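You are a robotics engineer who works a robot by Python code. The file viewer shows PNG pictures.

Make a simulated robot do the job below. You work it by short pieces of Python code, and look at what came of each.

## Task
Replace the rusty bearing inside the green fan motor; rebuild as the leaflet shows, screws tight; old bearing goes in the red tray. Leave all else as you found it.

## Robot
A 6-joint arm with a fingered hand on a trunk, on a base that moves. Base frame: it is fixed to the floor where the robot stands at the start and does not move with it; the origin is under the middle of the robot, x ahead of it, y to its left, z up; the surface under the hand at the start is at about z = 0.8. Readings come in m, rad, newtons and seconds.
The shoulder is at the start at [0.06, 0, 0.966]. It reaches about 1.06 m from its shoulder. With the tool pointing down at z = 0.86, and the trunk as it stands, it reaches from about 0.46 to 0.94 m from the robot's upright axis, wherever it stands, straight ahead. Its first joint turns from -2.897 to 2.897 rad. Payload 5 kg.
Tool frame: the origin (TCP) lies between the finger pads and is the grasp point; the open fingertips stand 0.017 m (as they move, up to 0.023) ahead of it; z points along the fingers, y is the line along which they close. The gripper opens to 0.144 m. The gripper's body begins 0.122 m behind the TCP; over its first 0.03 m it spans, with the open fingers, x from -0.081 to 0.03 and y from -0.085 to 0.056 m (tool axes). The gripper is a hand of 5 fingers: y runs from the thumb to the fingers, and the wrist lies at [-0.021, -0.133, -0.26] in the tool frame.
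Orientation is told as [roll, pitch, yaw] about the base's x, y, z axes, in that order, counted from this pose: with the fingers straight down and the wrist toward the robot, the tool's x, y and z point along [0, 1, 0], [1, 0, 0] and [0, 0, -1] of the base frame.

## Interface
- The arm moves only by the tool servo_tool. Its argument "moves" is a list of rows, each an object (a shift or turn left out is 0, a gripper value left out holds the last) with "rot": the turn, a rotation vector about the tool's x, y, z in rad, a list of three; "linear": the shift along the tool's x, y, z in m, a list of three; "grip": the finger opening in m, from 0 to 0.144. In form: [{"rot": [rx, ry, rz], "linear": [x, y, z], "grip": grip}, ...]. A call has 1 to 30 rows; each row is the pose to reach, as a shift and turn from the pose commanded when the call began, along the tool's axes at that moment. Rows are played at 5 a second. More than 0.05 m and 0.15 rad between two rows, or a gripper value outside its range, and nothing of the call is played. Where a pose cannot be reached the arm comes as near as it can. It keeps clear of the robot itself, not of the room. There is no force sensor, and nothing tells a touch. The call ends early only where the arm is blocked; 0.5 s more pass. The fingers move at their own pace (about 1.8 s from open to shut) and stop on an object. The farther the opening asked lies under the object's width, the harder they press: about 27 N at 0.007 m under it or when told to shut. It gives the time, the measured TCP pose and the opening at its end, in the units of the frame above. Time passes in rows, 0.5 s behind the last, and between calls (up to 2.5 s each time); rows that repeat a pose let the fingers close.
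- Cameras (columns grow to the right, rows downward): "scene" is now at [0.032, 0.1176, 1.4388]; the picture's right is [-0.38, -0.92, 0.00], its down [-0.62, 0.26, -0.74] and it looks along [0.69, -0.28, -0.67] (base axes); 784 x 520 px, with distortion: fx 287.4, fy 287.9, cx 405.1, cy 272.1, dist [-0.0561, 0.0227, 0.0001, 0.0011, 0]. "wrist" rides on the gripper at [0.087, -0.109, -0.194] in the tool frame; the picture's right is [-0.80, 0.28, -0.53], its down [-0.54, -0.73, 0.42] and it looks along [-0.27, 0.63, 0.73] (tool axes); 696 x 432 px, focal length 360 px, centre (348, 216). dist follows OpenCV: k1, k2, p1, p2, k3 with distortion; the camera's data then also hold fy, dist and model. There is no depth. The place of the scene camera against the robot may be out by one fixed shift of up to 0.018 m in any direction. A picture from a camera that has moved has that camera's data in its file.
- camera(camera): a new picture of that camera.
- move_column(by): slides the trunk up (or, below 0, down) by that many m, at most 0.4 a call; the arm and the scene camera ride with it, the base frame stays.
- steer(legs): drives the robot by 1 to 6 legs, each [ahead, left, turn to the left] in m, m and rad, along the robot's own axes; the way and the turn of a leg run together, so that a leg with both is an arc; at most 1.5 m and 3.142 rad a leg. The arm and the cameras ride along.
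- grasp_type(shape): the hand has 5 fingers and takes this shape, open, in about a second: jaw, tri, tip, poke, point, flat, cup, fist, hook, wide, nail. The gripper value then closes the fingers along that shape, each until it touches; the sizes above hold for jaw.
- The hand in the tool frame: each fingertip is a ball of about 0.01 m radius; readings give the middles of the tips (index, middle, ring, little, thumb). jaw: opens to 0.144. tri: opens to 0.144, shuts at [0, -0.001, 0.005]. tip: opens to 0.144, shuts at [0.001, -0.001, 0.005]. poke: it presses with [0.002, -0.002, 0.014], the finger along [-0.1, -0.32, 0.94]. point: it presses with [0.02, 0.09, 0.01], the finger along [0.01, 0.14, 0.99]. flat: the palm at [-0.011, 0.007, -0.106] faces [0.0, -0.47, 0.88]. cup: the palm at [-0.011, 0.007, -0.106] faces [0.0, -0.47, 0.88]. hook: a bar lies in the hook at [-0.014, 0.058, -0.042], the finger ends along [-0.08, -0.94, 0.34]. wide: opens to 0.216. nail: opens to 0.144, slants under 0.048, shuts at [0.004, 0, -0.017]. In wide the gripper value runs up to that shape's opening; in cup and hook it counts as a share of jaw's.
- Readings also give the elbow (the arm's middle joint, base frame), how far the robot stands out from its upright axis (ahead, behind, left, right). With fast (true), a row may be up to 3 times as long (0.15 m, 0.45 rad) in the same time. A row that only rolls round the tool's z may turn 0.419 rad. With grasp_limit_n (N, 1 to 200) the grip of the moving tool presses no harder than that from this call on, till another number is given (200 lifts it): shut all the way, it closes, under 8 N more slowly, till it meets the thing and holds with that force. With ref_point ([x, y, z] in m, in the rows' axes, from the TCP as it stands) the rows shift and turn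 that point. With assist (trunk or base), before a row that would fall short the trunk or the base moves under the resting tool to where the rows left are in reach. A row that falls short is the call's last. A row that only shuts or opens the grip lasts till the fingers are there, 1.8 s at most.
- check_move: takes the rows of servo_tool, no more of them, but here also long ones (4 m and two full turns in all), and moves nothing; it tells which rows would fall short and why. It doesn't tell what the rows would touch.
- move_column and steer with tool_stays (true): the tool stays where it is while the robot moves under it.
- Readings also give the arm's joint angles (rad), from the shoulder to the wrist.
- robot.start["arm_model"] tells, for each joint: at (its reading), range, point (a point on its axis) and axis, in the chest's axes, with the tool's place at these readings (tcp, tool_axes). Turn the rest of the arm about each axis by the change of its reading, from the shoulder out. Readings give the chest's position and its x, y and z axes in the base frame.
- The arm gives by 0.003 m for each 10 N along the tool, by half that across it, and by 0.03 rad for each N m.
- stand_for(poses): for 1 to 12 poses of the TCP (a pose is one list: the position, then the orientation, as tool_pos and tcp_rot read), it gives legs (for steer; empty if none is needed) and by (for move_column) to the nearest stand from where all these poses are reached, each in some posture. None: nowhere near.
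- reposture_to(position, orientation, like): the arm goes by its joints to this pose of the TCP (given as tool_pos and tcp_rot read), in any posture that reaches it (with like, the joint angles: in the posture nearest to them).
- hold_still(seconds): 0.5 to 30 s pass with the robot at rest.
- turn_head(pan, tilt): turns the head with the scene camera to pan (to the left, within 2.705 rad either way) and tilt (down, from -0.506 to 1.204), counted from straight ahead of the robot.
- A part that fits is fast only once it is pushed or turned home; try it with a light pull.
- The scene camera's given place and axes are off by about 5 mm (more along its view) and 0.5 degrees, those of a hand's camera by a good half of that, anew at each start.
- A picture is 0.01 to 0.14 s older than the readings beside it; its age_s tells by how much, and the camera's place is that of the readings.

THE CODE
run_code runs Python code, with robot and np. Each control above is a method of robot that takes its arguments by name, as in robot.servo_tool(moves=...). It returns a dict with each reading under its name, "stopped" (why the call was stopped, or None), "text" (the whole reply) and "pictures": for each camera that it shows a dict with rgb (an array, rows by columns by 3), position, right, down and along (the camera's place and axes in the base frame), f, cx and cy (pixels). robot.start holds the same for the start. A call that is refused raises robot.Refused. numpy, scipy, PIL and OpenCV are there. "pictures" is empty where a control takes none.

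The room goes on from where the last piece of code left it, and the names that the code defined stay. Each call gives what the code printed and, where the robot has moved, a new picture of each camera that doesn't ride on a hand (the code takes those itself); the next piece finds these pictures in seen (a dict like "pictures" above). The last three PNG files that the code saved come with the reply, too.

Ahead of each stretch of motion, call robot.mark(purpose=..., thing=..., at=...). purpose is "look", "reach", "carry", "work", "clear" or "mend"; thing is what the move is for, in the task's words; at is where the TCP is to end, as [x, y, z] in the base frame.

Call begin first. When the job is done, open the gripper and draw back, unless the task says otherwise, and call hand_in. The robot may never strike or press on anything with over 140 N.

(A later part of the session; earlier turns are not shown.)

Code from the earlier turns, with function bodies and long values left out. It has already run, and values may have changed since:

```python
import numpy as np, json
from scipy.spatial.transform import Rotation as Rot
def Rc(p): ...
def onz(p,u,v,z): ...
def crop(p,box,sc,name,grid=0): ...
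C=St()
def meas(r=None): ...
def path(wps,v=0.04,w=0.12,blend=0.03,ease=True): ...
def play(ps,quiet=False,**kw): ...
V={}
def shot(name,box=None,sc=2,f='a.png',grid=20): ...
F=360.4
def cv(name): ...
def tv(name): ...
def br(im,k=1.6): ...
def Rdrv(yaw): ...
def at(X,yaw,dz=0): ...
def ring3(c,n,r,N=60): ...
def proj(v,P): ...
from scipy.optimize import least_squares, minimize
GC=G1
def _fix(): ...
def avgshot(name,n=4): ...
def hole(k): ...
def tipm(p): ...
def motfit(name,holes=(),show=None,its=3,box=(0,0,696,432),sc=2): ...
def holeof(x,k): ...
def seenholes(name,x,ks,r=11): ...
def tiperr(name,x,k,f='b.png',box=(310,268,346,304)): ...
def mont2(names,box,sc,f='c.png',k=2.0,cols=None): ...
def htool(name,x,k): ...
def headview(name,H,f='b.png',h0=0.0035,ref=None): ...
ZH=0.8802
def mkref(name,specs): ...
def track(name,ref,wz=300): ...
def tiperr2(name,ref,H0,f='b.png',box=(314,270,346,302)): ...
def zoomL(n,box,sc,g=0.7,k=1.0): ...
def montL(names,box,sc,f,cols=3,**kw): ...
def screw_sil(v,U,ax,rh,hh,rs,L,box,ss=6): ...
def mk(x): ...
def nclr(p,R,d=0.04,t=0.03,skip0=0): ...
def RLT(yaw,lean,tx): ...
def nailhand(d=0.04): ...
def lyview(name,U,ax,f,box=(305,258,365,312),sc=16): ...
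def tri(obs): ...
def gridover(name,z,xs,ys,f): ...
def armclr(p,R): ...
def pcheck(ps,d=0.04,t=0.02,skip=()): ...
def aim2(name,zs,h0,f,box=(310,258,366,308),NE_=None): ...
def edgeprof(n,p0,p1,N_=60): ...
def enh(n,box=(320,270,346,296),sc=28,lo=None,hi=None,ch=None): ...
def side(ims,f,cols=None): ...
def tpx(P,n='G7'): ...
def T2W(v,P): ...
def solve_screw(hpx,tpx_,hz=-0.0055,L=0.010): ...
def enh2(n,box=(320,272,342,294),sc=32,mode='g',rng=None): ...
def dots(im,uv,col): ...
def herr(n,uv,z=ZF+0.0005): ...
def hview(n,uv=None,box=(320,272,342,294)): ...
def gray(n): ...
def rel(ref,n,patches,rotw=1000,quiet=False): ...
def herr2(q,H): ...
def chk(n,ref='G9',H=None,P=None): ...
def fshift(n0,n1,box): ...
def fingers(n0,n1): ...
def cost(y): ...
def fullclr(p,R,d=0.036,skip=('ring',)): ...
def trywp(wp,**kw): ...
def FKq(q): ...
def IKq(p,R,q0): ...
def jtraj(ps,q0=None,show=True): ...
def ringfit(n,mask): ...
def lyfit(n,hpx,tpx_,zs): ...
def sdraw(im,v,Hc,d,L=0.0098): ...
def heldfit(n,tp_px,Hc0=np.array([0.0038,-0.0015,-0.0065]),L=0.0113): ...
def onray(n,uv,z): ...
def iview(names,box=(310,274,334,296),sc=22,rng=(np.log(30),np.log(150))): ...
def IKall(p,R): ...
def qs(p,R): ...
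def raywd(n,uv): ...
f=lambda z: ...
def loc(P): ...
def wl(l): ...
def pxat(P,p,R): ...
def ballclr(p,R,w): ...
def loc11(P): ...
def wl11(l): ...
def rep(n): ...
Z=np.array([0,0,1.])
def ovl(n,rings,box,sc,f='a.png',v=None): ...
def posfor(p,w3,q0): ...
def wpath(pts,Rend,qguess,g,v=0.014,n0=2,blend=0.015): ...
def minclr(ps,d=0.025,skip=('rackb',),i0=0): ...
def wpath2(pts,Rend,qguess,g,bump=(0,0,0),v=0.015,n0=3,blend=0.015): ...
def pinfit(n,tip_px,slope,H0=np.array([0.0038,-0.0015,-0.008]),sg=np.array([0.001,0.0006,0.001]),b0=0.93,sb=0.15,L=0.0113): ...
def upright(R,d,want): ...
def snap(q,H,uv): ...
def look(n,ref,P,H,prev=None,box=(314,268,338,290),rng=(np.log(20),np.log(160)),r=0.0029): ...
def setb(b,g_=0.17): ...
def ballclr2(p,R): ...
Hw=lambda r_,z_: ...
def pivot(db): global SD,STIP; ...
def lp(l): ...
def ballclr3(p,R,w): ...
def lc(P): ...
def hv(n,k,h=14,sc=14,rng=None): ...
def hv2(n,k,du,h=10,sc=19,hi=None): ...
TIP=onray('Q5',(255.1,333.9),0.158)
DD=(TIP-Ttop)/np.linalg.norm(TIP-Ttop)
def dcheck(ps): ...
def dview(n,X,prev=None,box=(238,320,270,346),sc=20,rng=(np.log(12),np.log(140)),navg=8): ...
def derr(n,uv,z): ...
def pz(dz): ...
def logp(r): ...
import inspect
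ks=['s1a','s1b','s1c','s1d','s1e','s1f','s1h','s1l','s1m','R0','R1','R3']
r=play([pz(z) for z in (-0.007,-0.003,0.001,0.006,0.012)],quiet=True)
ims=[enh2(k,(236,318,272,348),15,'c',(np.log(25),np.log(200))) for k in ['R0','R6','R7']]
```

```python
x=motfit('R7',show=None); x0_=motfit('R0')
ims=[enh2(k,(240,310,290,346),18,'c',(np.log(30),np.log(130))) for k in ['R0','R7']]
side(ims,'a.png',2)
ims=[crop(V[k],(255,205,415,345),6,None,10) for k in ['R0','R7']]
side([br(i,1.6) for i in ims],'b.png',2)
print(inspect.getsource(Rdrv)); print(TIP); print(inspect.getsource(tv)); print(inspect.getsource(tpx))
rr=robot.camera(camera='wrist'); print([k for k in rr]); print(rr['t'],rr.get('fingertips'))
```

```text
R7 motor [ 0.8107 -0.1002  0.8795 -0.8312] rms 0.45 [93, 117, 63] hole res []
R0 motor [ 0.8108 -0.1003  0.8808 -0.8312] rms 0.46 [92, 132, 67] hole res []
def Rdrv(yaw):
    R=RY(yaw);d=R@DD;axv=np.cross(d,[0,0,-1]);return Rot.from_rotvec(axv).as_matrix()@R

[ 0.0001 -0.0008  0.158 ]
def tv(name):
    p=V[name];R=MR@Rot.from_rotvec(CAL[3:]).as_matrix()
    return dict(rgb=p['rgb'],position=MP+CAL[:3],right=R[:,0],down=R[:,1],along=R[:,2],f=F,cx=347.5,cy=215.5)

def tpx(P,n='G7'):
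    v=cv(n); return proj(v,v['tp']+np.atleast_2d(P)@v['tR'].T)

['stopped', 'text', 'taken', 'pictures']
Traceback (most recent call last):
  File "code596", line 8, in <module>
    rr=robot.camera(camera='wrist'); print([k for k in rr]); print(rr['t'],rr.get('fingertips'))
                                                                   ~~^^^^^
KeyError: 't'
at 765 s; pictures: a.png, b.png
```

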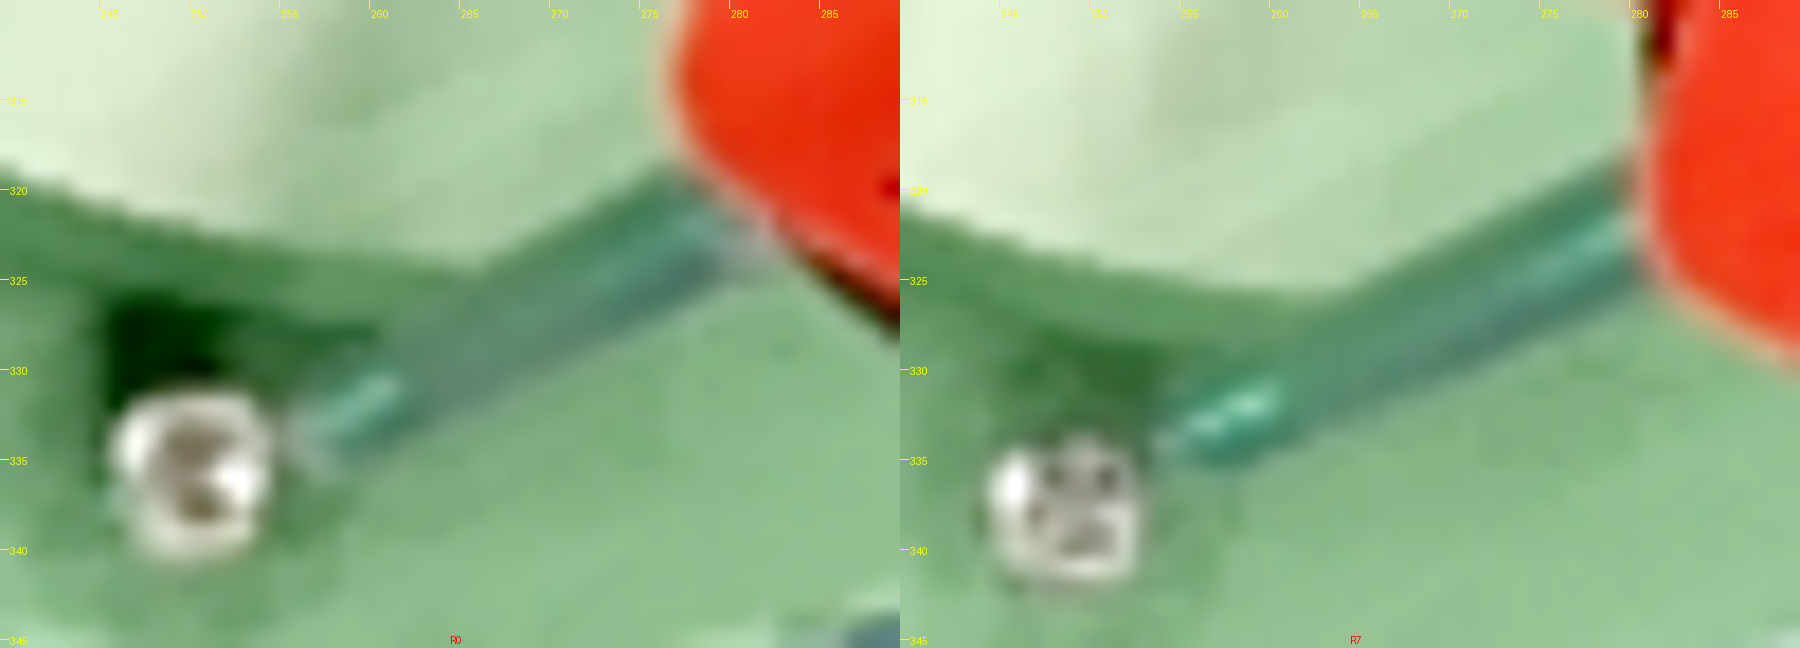

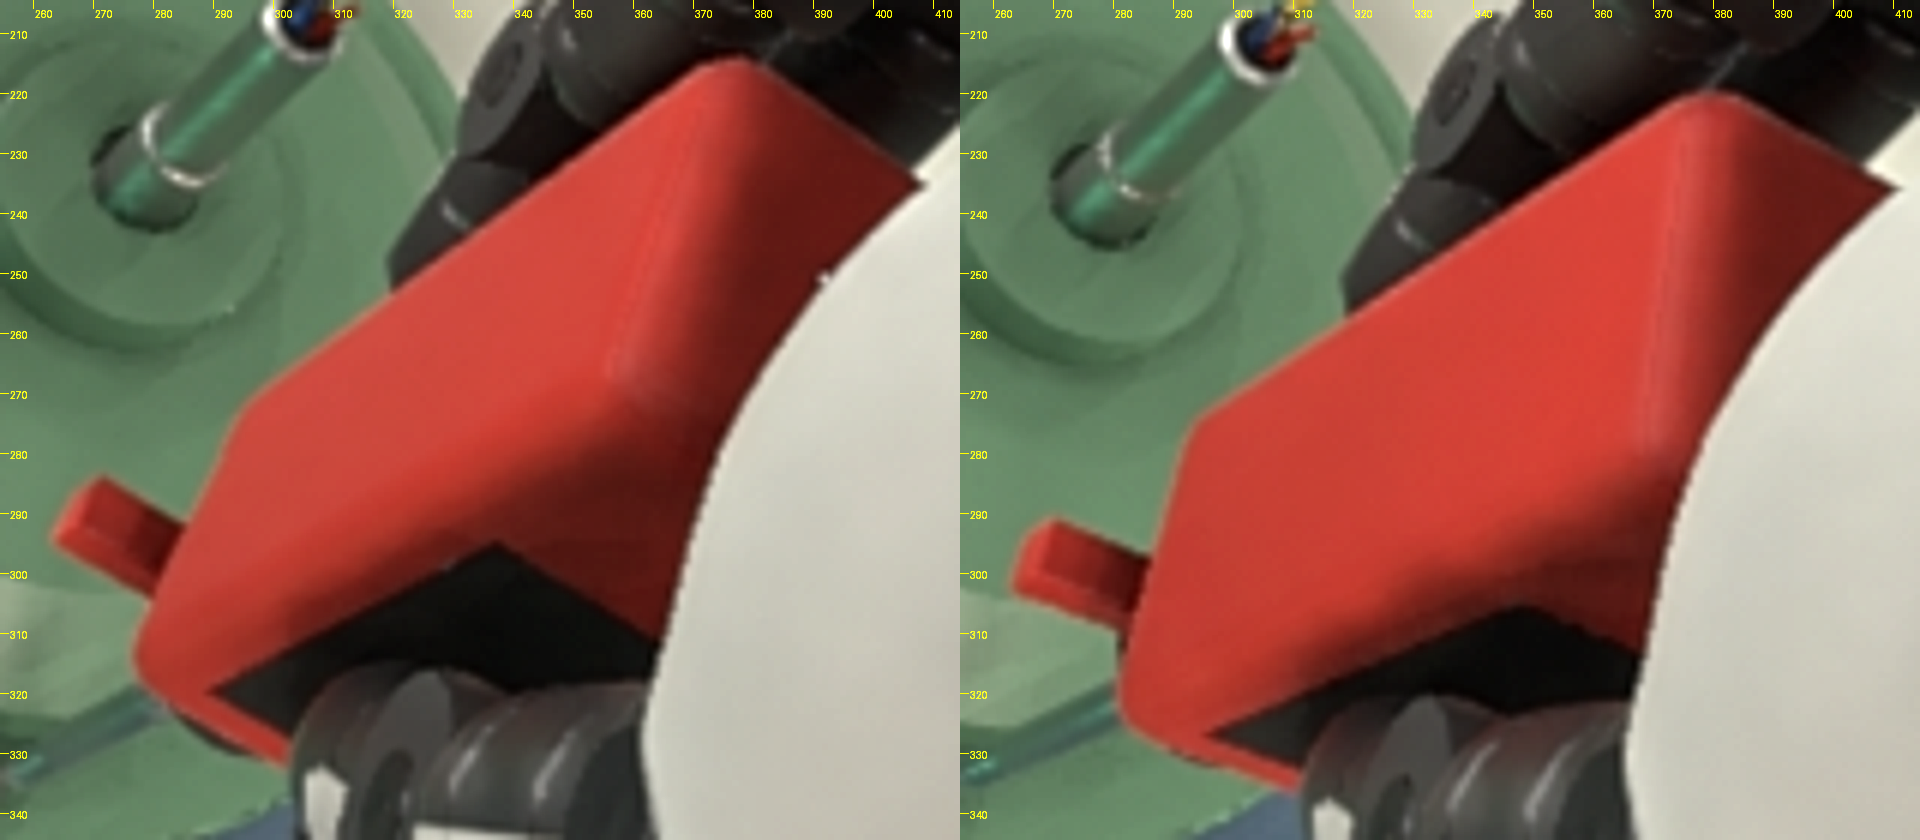

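```python
T=tv('R0')
def ony(v,u,w,y):
    d=Rc(v)@np.array([(u-347.5)/F,(w-215.5)/F,1]); return v['position']+d*((y-v['position'][1])/d[1])
P0=np.array([ony(T,337.3,294.7,-0.0185),ony(T,289.0,319.7,-0.0185),onz(T,271.5,284.0,0.0505),onz(T,263.0,293.7,0.0585),onz(T,377.5,214.3,-0.052),onz(T,255.3,333.8,0.158),onz(T,275,323.3,0.115)])
print(P0.round(4))
U1=np.array([(348.5,305.0),(295.0,326.8),(270.5,290.7),(263.0,301.7),(381,219.5),(254.2,334.3),(275,324.4)])
wt=np.array([1,1,1,1,.4,1.5,1])[:,None]
def f(y): 
    Q=Rot.from_rotvec(y[3:]).apply(P0)+y[:3]; return np.r_[((proj(T,Q)-U1)*wt).ravel(),y[2]*500]
o=least_squares(f,np.zeros(6)); print((o.x[:3]*1000).round(1),o.x[3:].round(3),o.fun.round(1))
Rd=Rot.from_rotvec(o.x[3:]); print('tip',(Rd.apply(TIP)+o.x[:3]).round(4),'dir',Rd.apply(DD).round(3),'old',DD.round(3))
```

```text
[[ 0.0114 -0.0185 -0.026 ]
 [ 0.0111 -0.0185  0.0399]
 [ 0.031   0.0028  0.0505]
 [ 0.0318 -0.0035  0.0585]
 [ 0.0155  0.0254 -0.052 ]
 [ 0.     -0.0006  0.158 ]
 [-0.0018  0.002   0.115 ]]
[-3.5 -1.5 -1.6] [-0.002  0.032 -0.153] [-0.5 -0.2 -0.2 -0.3  1.   0.9  0.6  0.2 -0.4 -0.1 -0.4 -0.  -0.3 -0.4 -0.8]
tip [ 0.0015 -0.0023  0.1563] dir [ 0.031 -0.005  1.   ] old [-0.    -0.005  1.   ]
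at 765 s; pictures: none, as the robot has not moved
```

```python
TIP=onz(T,254.3,334.3,0.1575); DD=np.array([0.031,-0.005,1.0]); DD/=np.linalg.norm(DD); print(TIP)
XF=np.array([0.8744,-0.1712,0.8488])
tipc=C.p+C.R@TIP
wps=[at([tipc[0]+0.004,tipc[1],0.880],0.43),at([0.81,-0.178,0.883],0.27),at([XF[0]-0.004,XF[1],0.880],0.1),at(XF,0.1,0.018),at(XF,0.1,0.007)]
ps=path(wps,0.025,0.12,0.012); dcheck(ps)
```

```text
[ 0.0008 -0.0016  0.1575]
9 hand {'wall': 0.032} driver {'dome': 0.009} every row is in reach
end [-0.01  0.47  0.    1.69 -0.    0.38 -0.27] min|q5| 0.38 max step [0.02 0.05 0.   0.07 0.15 0.02 0.2 ] q4 range -0.02 0.73 q6 range -1.38 -0.27
at 765 s; pictures: scene
```

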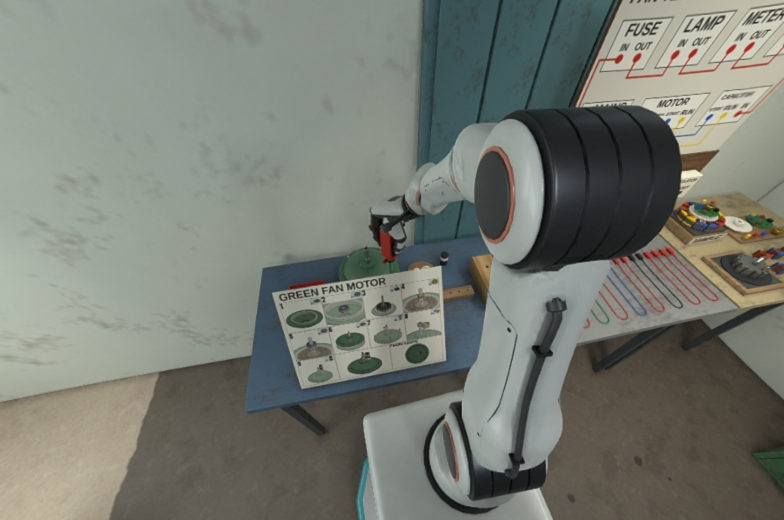

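```python
robot.mark(purpose='reach',thing='far-right screw',at=[float(x) for x in ps[-1][0]])
r=play(ps); avgshot('F0',10)
vv=cv('F0'); t=vv['tp']+vv['tR']@TIP; print('tip',t.round(4),'tip px',proj(vv,t).round(1),'pred head',proj(vv,XF).round(1))
x=motfit('F0'); print('hole',holeof(x,'FR').round(4),proj(vv,holeof(x,'FR')).round(1))
side([enh2('F0',(234,318,270,348),26,'c',(np.log(15),np.log(170))),enh2('s4a',(234,318,270,348),26,'c',(np.log(15),np.log(170)))],'a.png',2)
br(crop(V['F0'],(80,200,380,432),5,None,20),1.4).save('b.png')
```

```text
t 767.0 pos [ 0.8768 -0.1667  1.0164] rot [-0.03, -0.002, 0.103] w 0.0346 err mm [2.  0.4 3.1] mrad [0.7 3.1 2.9] 
tip [ 0.8747 -0.1711  0.8585] tip px [[254.3 334.3]] pred head [[250.6 336.3]]
F0 motor [ 0.8097 -0.1006  0.8804 -0.8312] rms 0.23 [125, 161, 90] hole res []
hole [ 0.8754 -0.1726  0.8388] [[248.7 337.9]]
at 767 s; pictures: scene, a.png, b.png
```

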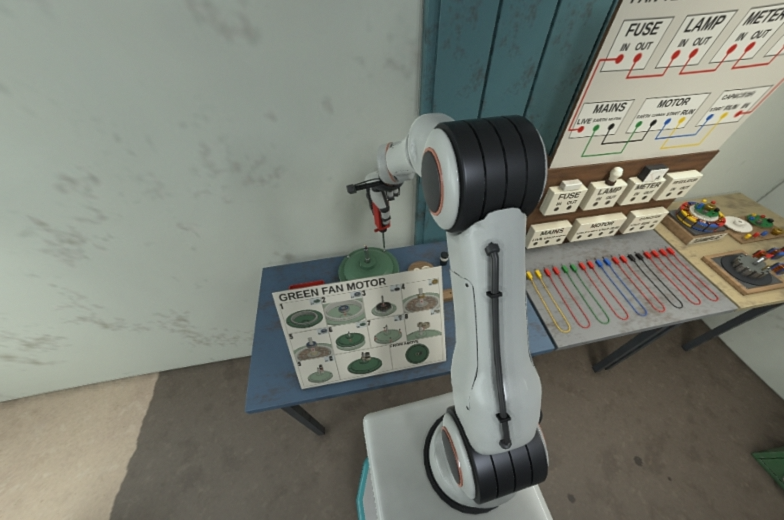

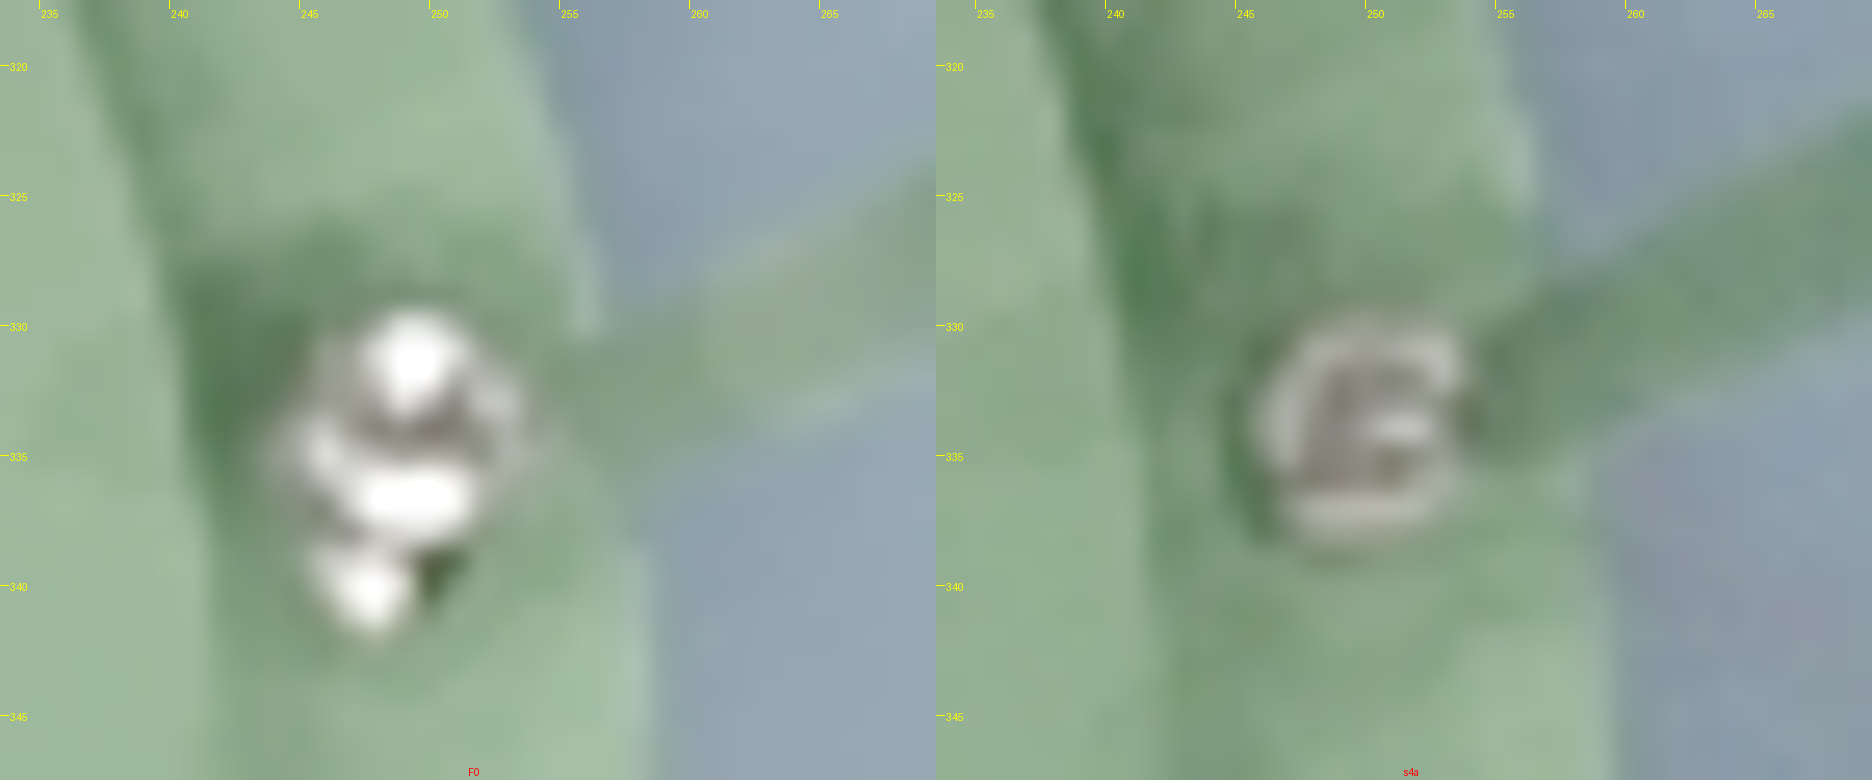

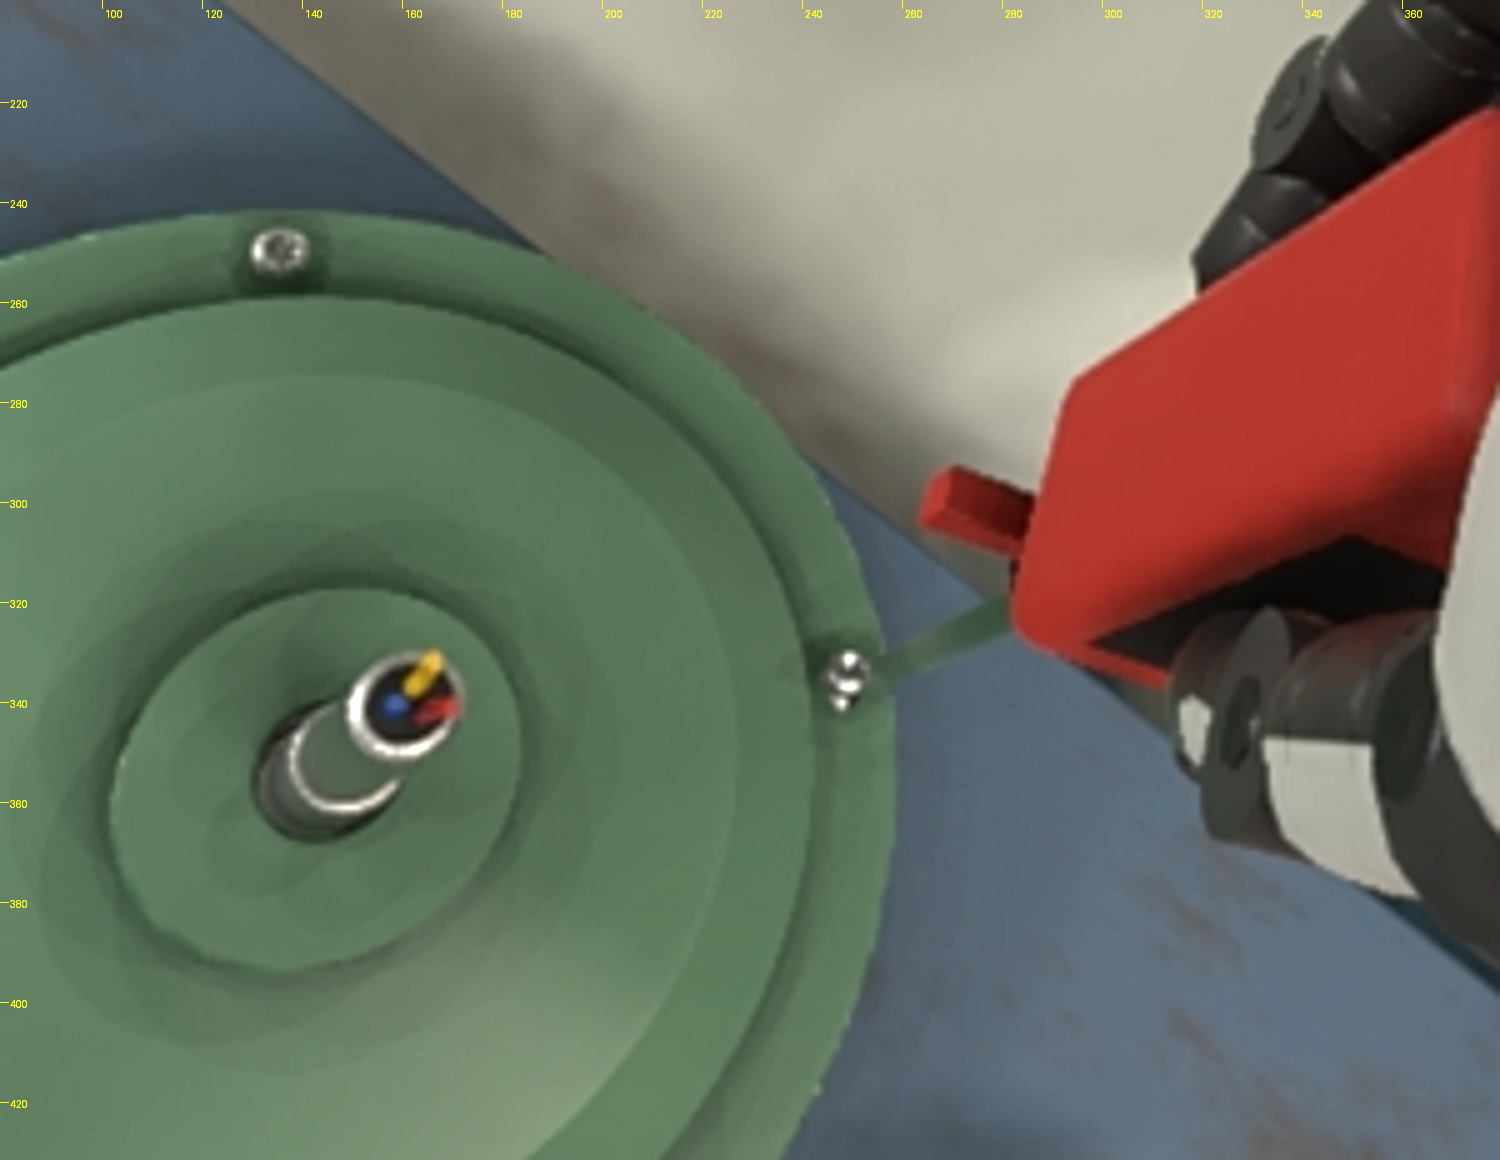

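```python
vv=cv('F0'); ZFL=0.8395
i1=enh2('F0',(238,324,262,346),38,'c',(np.log(25),np.log(260))); i2=enh2('F0',(238,324,262,346),38,'g')
Hc=onz(vv,248.7,339.0,ZFL); Hd=onz(vv,249.4,333.8,0.8485)
print('hole',Hc.round(4),'head',Hd.round(4),'d',((Hd-Hc)*1000).round(1))
dots(i1,proj(vv,ring3(Hc,Z,0.0028,24)),(255,255,0)); 
dn=(Hd-Hc)/np.linalg.norm(Hd-Hc); dots(i1,proj(vv,ring3(Hd,dn,0.004,24)),(0,255,255))
side([i1,i2],'a.png',2)
print('px per mm x,y,z',[(proj(vv,Hd+d)-proj(vv,Hd))[0].round(2) for d in np.eye(3)*0.001])
Xfl=onz(vv,135.7,249.0,0.8463); print('FL head',Xfl.round(4), 'angle',np.arctan2(Xfl[1]-x[1],Xfl[0]-x[0])-np.pi/2,np.linalg.norm(Xfl[:2]-x[:2]))
print('FR hole angle',np.arctan2(Hc[1]-x[1],Hc[0]-x[0]),np.linalg.norm(Hc[:2]-x[:2]), ZH, GC)
```

```text
hole [ 0.8743 -0.1731  0.8395] head [ 0.8759 -0.1689  0.8485] d [1.6 4.2 9. ]
px per mm x,y,z [array([ 0.54, -0.88]), array([-0.82, -0.56]), array([ 0.36, -0.17])]
FL head [ 0.8817 -0.0359  0.8463] angle -0.8389184649191235 0.09683657987016682
FR hole angle -0.8429861148024593 0.09714127548845458 0.8802 {'fl': (0.10671998139562333, 0.041511708113938325), 'hub': (0.027413668528859698, 0), 'bore': (0.009375615170536755, 0), 'c2': (0.0683070806251704, 0.019920251473533147), 'h': (0.0975, 0.041511708113938325)}
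at 767 s; pictures: a.png
```

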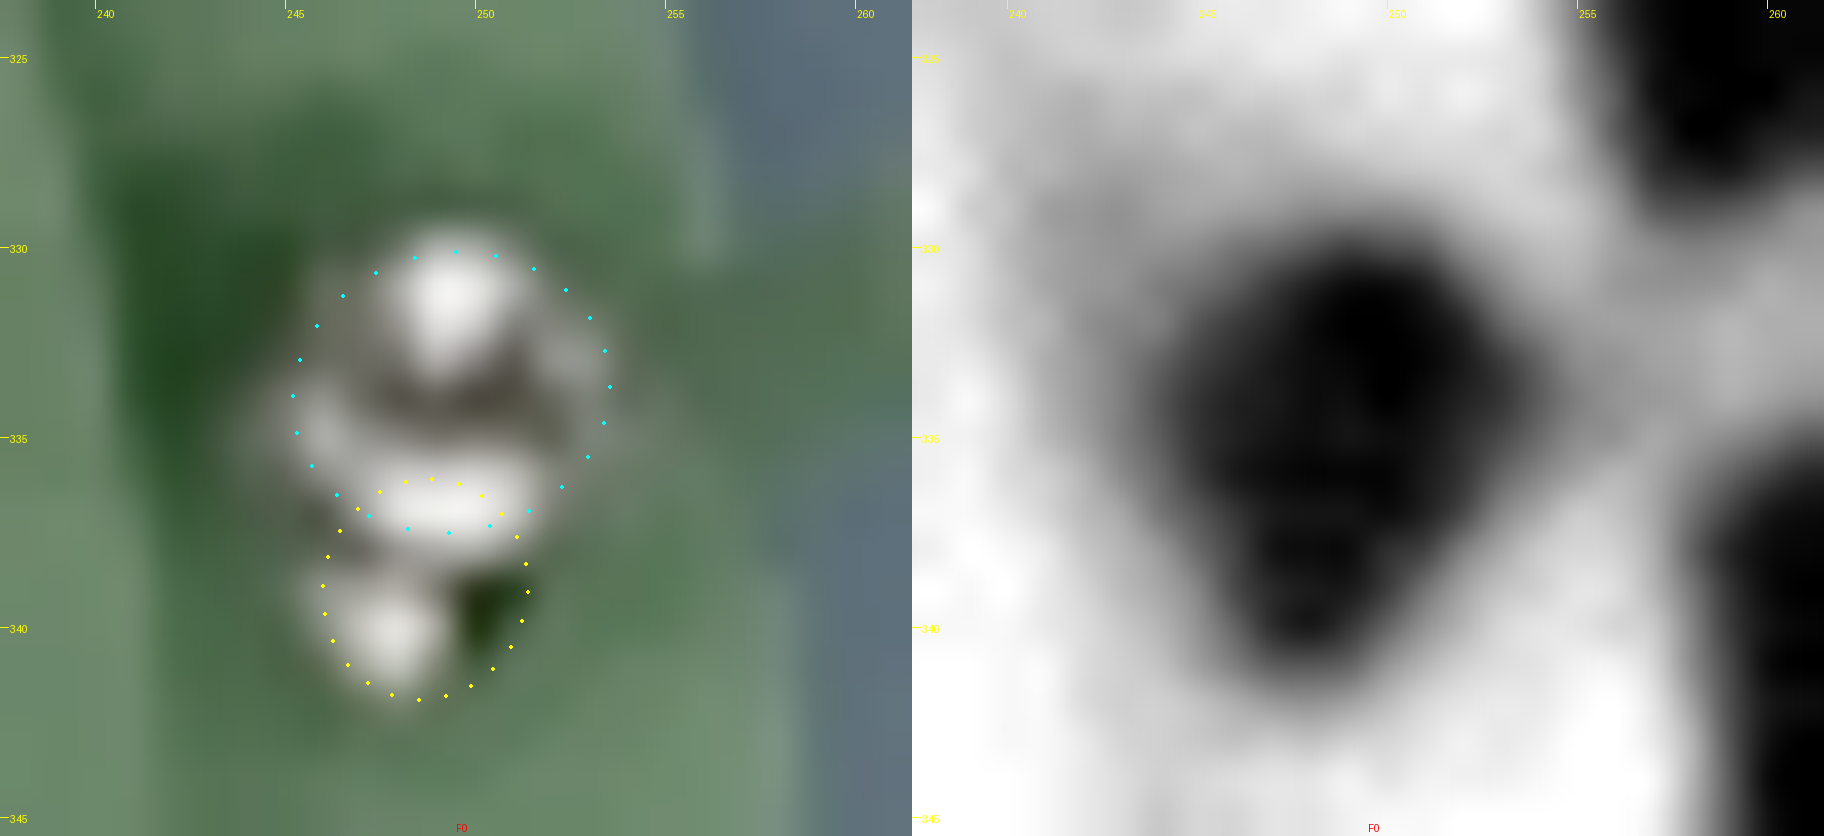

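```python
def tipof(n): v=cv(n); return v['tp']+v['tR']@TIP
def ctip(): return C.p+C.R@TIP
def tmove(ds,**kw): 
    p0=C.p.copy(); r=play([(p0+np.array(d)/1000,C.R,0.0) for d in ds],quiet=True,**kw); mp,mR=meas(r)
    print('t',r['t'],'cmd tip',ctip().round(4),'meas tip',(mp+mR@TIP).round(4),'err',((mp-C.p)*1000).round(1),'w',r['gripper_width'],'thumb',r['fingertips'][4]); return r
robot.mark(purpose='reach',thing='far-right screw',at=[float(v) for v in C.p+[0.001,0.0016,-0.006]])
r=tmove([(1.0,1.6,-3),(1.0,1.6,-6)])
PF=[(135,249,0.8463,9),(142,355,0.880,12),(105,365,0.880,10),(175,335,0.880,10),(254,335,0.839,0)][:4]
def fview(n,prev,box=(238,324,264,346),sc=28):
    avgshot(n,10); q=rel('F0',n,PF+[(243,372,0.845,14),(190,258,0.842,14)],quiet=False); t=q['tp']+q['tR']@TIP
    print('tip (F0 frame)',t.round(4),'tip-hole',((t-Hc)*1000).round(1),'hole px',proj(q,Hc)[0].round(1),'old head px',proj(q,Hd)[0].round(1))
    ims=[enh2(k,box,sc,'c',(np.log(25),np.log(260))) for k in (prev,n)]; i2=enh2(n,box,sc,'c',(np.log(25),np.log(260)))
    dots(i2,proj(q,ring3(Hc,Z,0.0028,24)),(255,255,0)); dots(i2,proj(q,t),(255,0,0)); dots(i2,proj(q,ring3(Hd,dn,0.004,24)),(0,255,255))
    side(ims+[i2],'a.png',3); return q
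q=fview('F1','F0')
```

```text
t 767.7 cmd tip [ 0.8754 -0.1696  0.8498] meas tip [ 0.8763 -0.1694  0.8523] err [1.4 0.1 2.5] w 0.0343 thumb [-0.0069, -0.0294, 0.0028]
F1 corr mm [-1.89  0.65  0.34] mrad [-3.  -5.1 -0.3] patch res [0.23, 0.35, 0.36, 0.53, 0.26, 0.24]
tip (F0 frame) [ 0.8756 -0.1691  0.8521] tip-hole [ 1.3  4.1 12.6] hole px [252.1 339.9] old head px [253.  334.6]
at 768 s; pictures: scene
```

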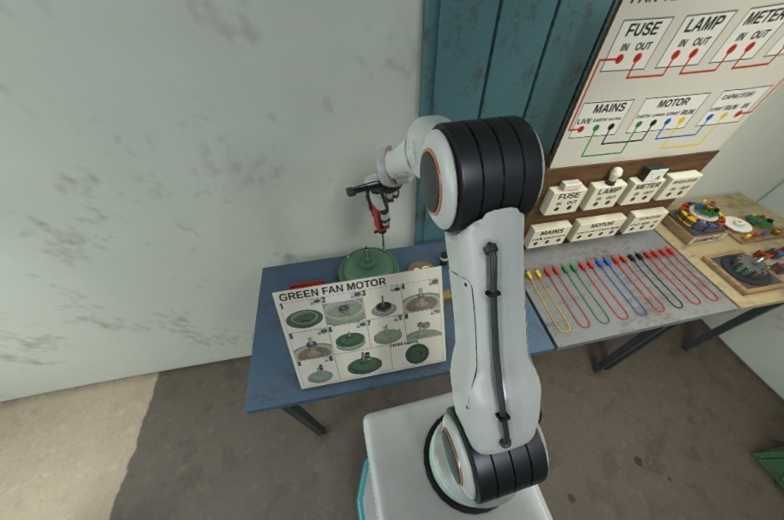

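```python
def fshow(n,prev,q,box=(240,324,266,346),sc=24):
    t=q['tp']+q['tR']@TIP
    ims=[enh2(k,box,sc,'c',(np.log(25),np.log(260))) for k in (prev,n)]; i2=enh2(n,box,sc,'c',(np.log(25),np.log(260)))
    dots(i2,proj(q,ring3(Hc,Z,0.0028,24)),(255,255,0)); dots(i2,proj(q,t),(255,0,0)); dots(i2,proj(q,ring3(Hd,dn,0.004,24)),(0,255,255))
    side(ims+[i2],'a.png',3)
def fview(n,prev):
    avgshot(n,10); q=rel('F0',n,PF+[(243,372,0.845,14),(190,258,0.842,14)],quiet=False); t=q['tp']+q['tR']@TIP
    print('tip (F0 frame)',t.round(4),'tip-hole',((t-Hc)*1000).round(1),'hole px',proj(q,Hc)[0].round(1),'old head px',proj(q,Hd)[0].round(1)); fshow(n,prev,q); return q
fshow('F1','F0',q)
side([br(crop(V[k],(245,205,405,385),3.9,None,10),1.6) for k in ['R7','F0','F1']],'b.png',3)
print(C.last['fingertips'])
```

```text
[[0.0128, 0.0237, 0.0055], [-0.0119, 0.0286, 0.0056], [-0.035, -0.0052, -0.093], [-0.0517, -0.0069, -0.0991], [-0.0069, -0.0294, 0.0028]]
at 768 s; pictures: a.png, b.png
```

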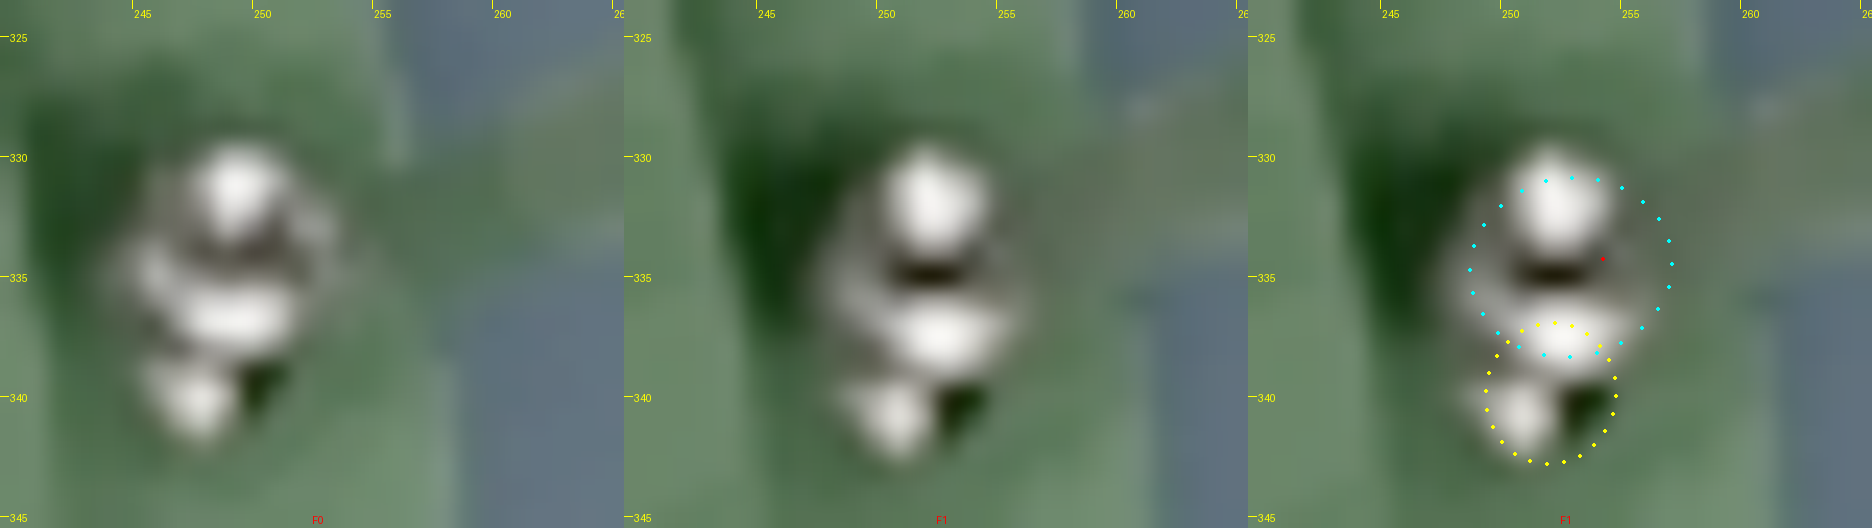

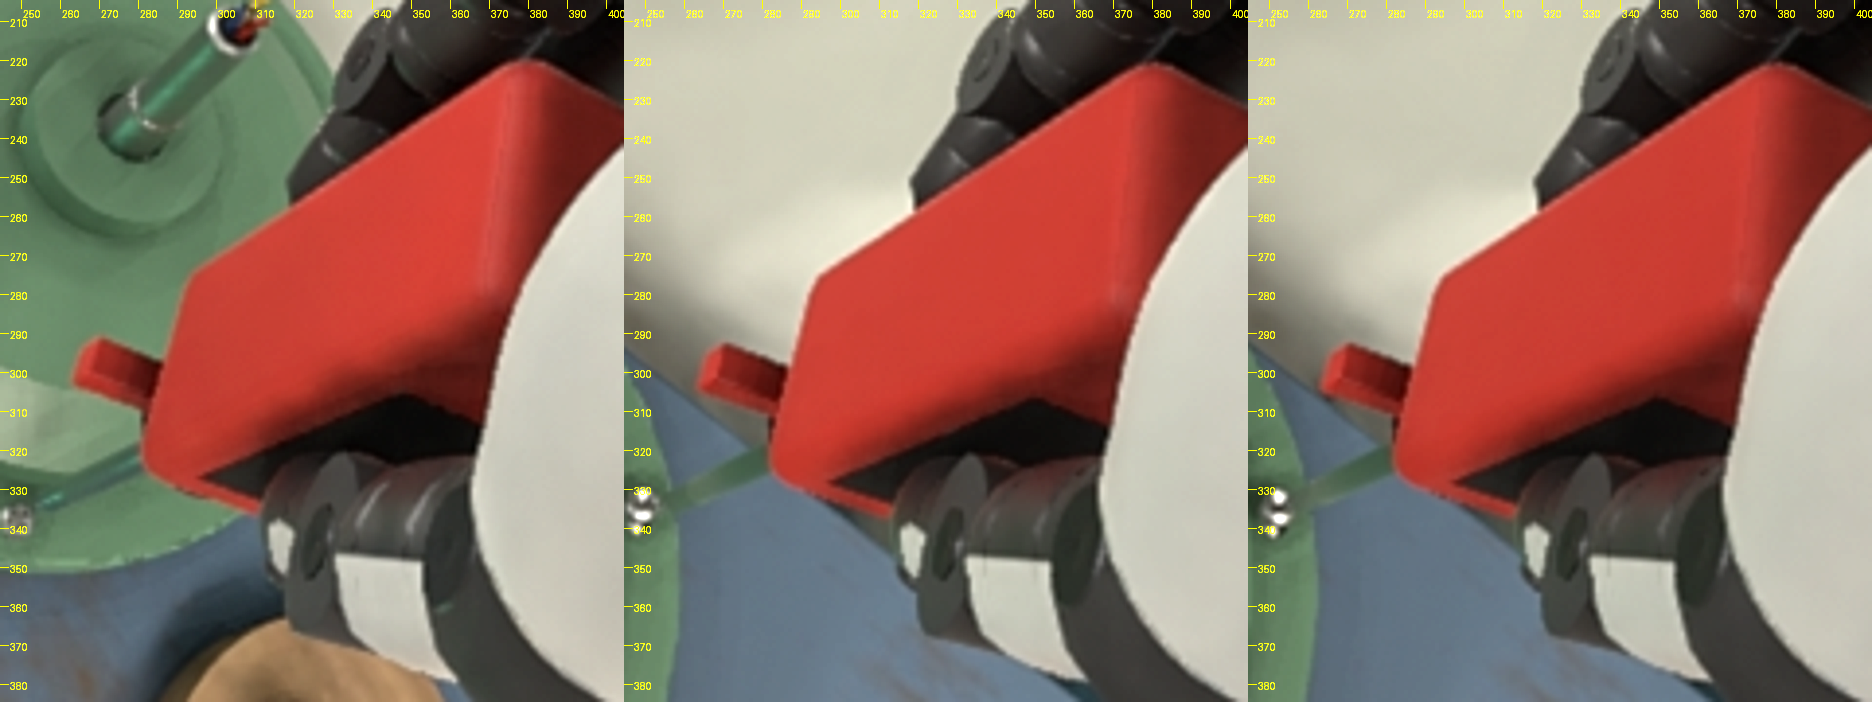

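```python
robot.mark(purpose='work',thing='far-right screw: stand it upright in its hole',at=[float(v) for v in C.p+[-0.001,-0.004,-0.007]])
r=tmove([(0,0,-2),(0,0,-4),(0,0,-5.3)]); q=fview('F2','F1')
```

```text
t 768.8 cmd tip [ 0.8754 -0.1696  0.8445] meas tip [ 0.8755 -0.1705  0.847 ] err [ 0.3 -1.   2.5] w 0.0343 thumb [-0.009, -0.0305, 0.0035]
F2 corr mm [-1.06  0.45  0.02] mrad [-2.2 -5.6 -1.1] patch res [0.22, 0.34, 0.32, 0.54, 0.24, 0.3]
tip (F0 frame) [ 0.8751 -0.17    0.8464] tip-hole [0.8 3.2 6.9] hole px [253.8 338.1] old head px [254.7 332.7]
at 769 s; pictures: scene, a.png
```

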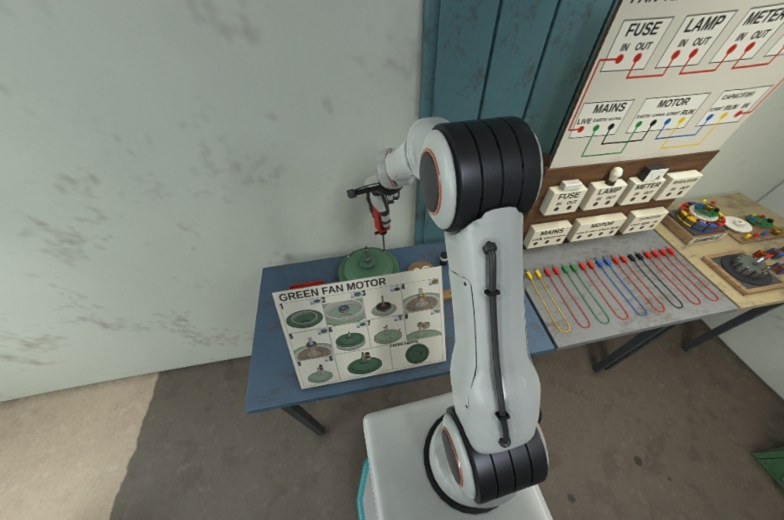

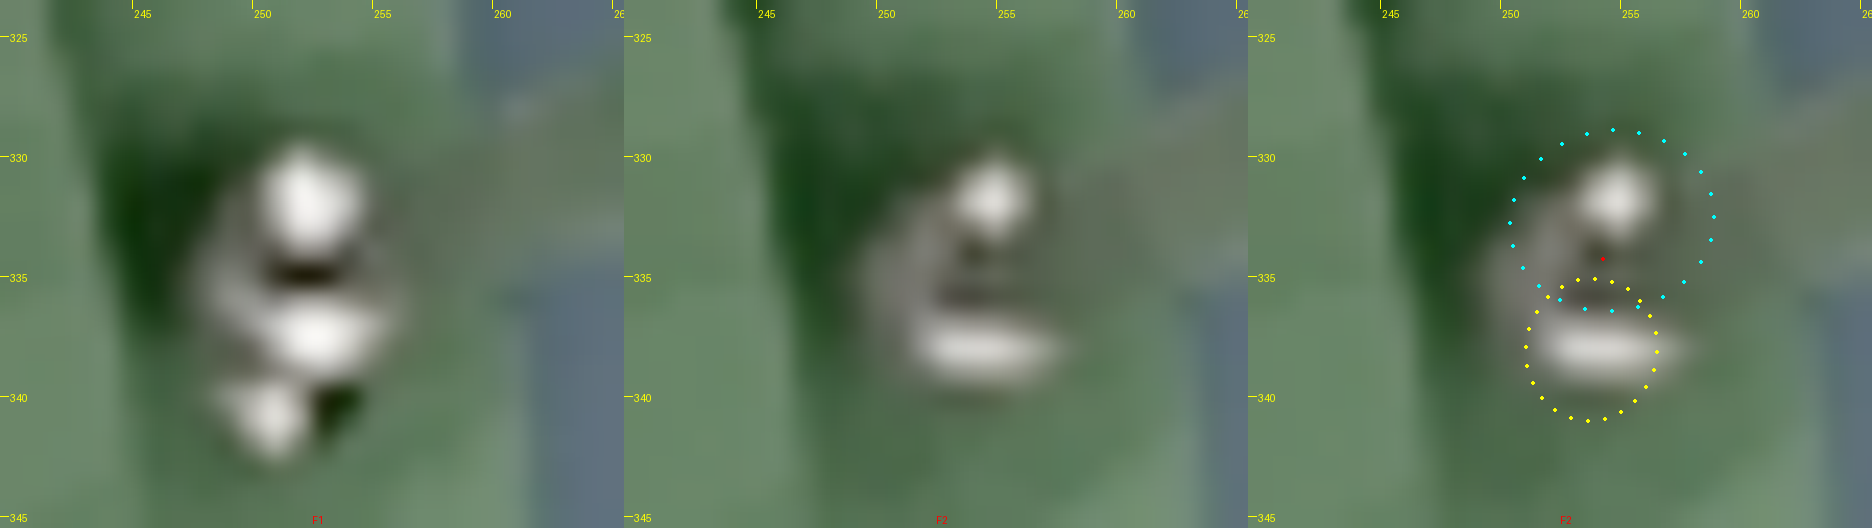

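```python
r=tmove([(-0.1,-0.8,0),(-0.2,-1.6,-0.2),(-0.3,-2.4,-0.4),(-0.4,-3.1,-0.6)]); q=fview('F3','F2')
print('upright loose px',proj(q,Hc+[0,0,0.0068])[0].round(1),'on ledge',proj(q,Hc+[0,0,0.0098])[0].round(1))
```

```text
t 770.0 cmd tip [ 0.875  -0.1727  0.8439] meas tip [ 0.8746 -0.1739  0.8449] err [ 0.1 -1.3  1. ] w 0.0343 thumb [-0.008, -0.0299, 0.003]
F3 corr mm [-0.92 -0.36  1.63] mrad [ 2.7 -3.5 -3.4] patch res [0.19, 0.29, 0.25, 0.43, 0.28, 0.33]
tip (F0 frame) [ 0.8746 -0.1733  0.8465] tip-hole [ 0.4 -0.1  7. ] hole px [251.4 335.8] old head px [252.1 330.4]
upright loose px [253.9 334.6] on ledge [255.1 334.1]
at 770 s; pictures: scene, a.png
```

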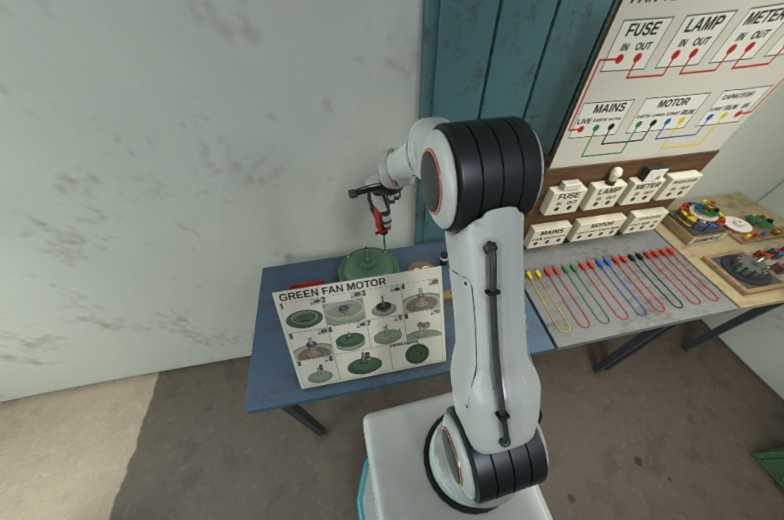

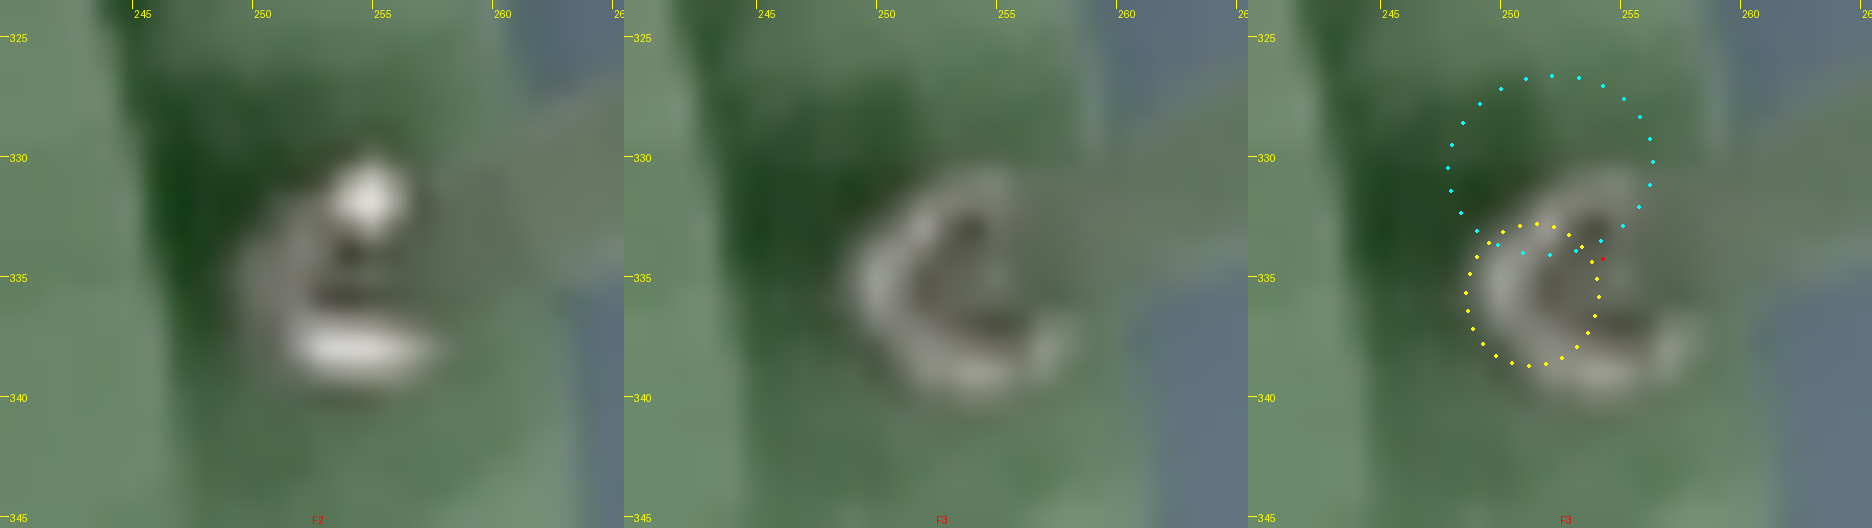

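```python
def twistpx(ref,cur): return track(V[ref],V[cur],(258,286,284,316))
def drive(tag,press=0.0075,zt=0.8413,nmax=16):
    xy=C.p[:2].copy(); off=(C.R@TIP)[2]; ref=tag+'r'; shot(ref,f=None)
    row=lambda z:(np.r_[xy,z-off],C.R,0.0)
    z0=ctip()[2]; zc=0.8446-press+0.0005
    r=play([row(z) for z in np.linspace(z0,zc,4)[1:]],quiet=True); st=0; zs=[]; ok=False
    for k in range(nmax):
        mp,mR=meas(r); z=(mp+mR@TIP)[2]; zs.append(z); shot(tag+str(k),f=None); tw=twistpx(ref,tag+str(k))
        print('t',r['t'],'cmd %.4f z %.4f err %.1f'%(zc,z,(z-zc)*1000),'xy',((mp-C.p)[:2]*1000).round(1),'twist px',tw.round(1),'w',r['gripper_width'])
        if np.hypot(*tw)>8: break
        if z<zt+0.0012 and len(zs)>2 and abs(zs[-1]-zs[-3])<0.0004 and z-zc>press-0.0008: ok=True; break
        zn=max(min(zc,z-press),zt-press-0.0012)
        if zc-zn>0.0003: zc=zn; r=play([row(zc)],quiet=True)
        else: r=robot.hold_still(seconds=0.5); C.last=r
    r=play([row(v) for v in (z-0.002,z+0.002,z+0.007,z+0.013)],quiet=True); avgshot(tag+'z',8)
    print('ok',ok,'after lift: twist px',twistpx(ref,tag+'z').round(1),'w',r['gripper_width']); return k
robot.mark(purpose='work',thing='far-right screw: drive it tight',at=[float(v) for v in C.p+[0,0,-0.003]])
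k=drive('Fd')
ks=['Fd%d'%i for i in range(k+1)]+['Fdz']
side([enh2(n,(242,324,266,346),13,'c',(np.log(25),np.log(200))) for n in ks],'a.png',6)
side([br(crop(V[n],(235,205,405,385),3.7,None,10),1.6) for n in ['F3',ks[-2],'Fdz']],'b.png',3)
```

```text
Traceback (most recent call last):
  File "code605", line 19, in <module>
    k=drive('Fd')
  File "code605", line 9, in drive
    mp,mR=meas(r); z=(mp+mR@TIP)[2]; zs.append(z); shot(tag+str(k),f=None); tw=twistpx(ref,tag+str(k))
                                                                               ~~~~~~~^^^^^^^^^^^^^^^^
  File "code605", line 2, in twistpx
    def twistpx(ref,cur): return track(V[ref],V[cur],(258,286,284,316))
                                 ~~~~~^^^^^^^^^^^^^^^^^^^^^^^^^^^^^^^^^
  File "code347", line 11, in track
    POSE.pop(name,None); v=cv(name); D=np.zeros(3)
    ~~~~~~~~^^^^^^^^^^^
TypeError: unhashable type: 'dict'
at 771 s; pictures: scene
```

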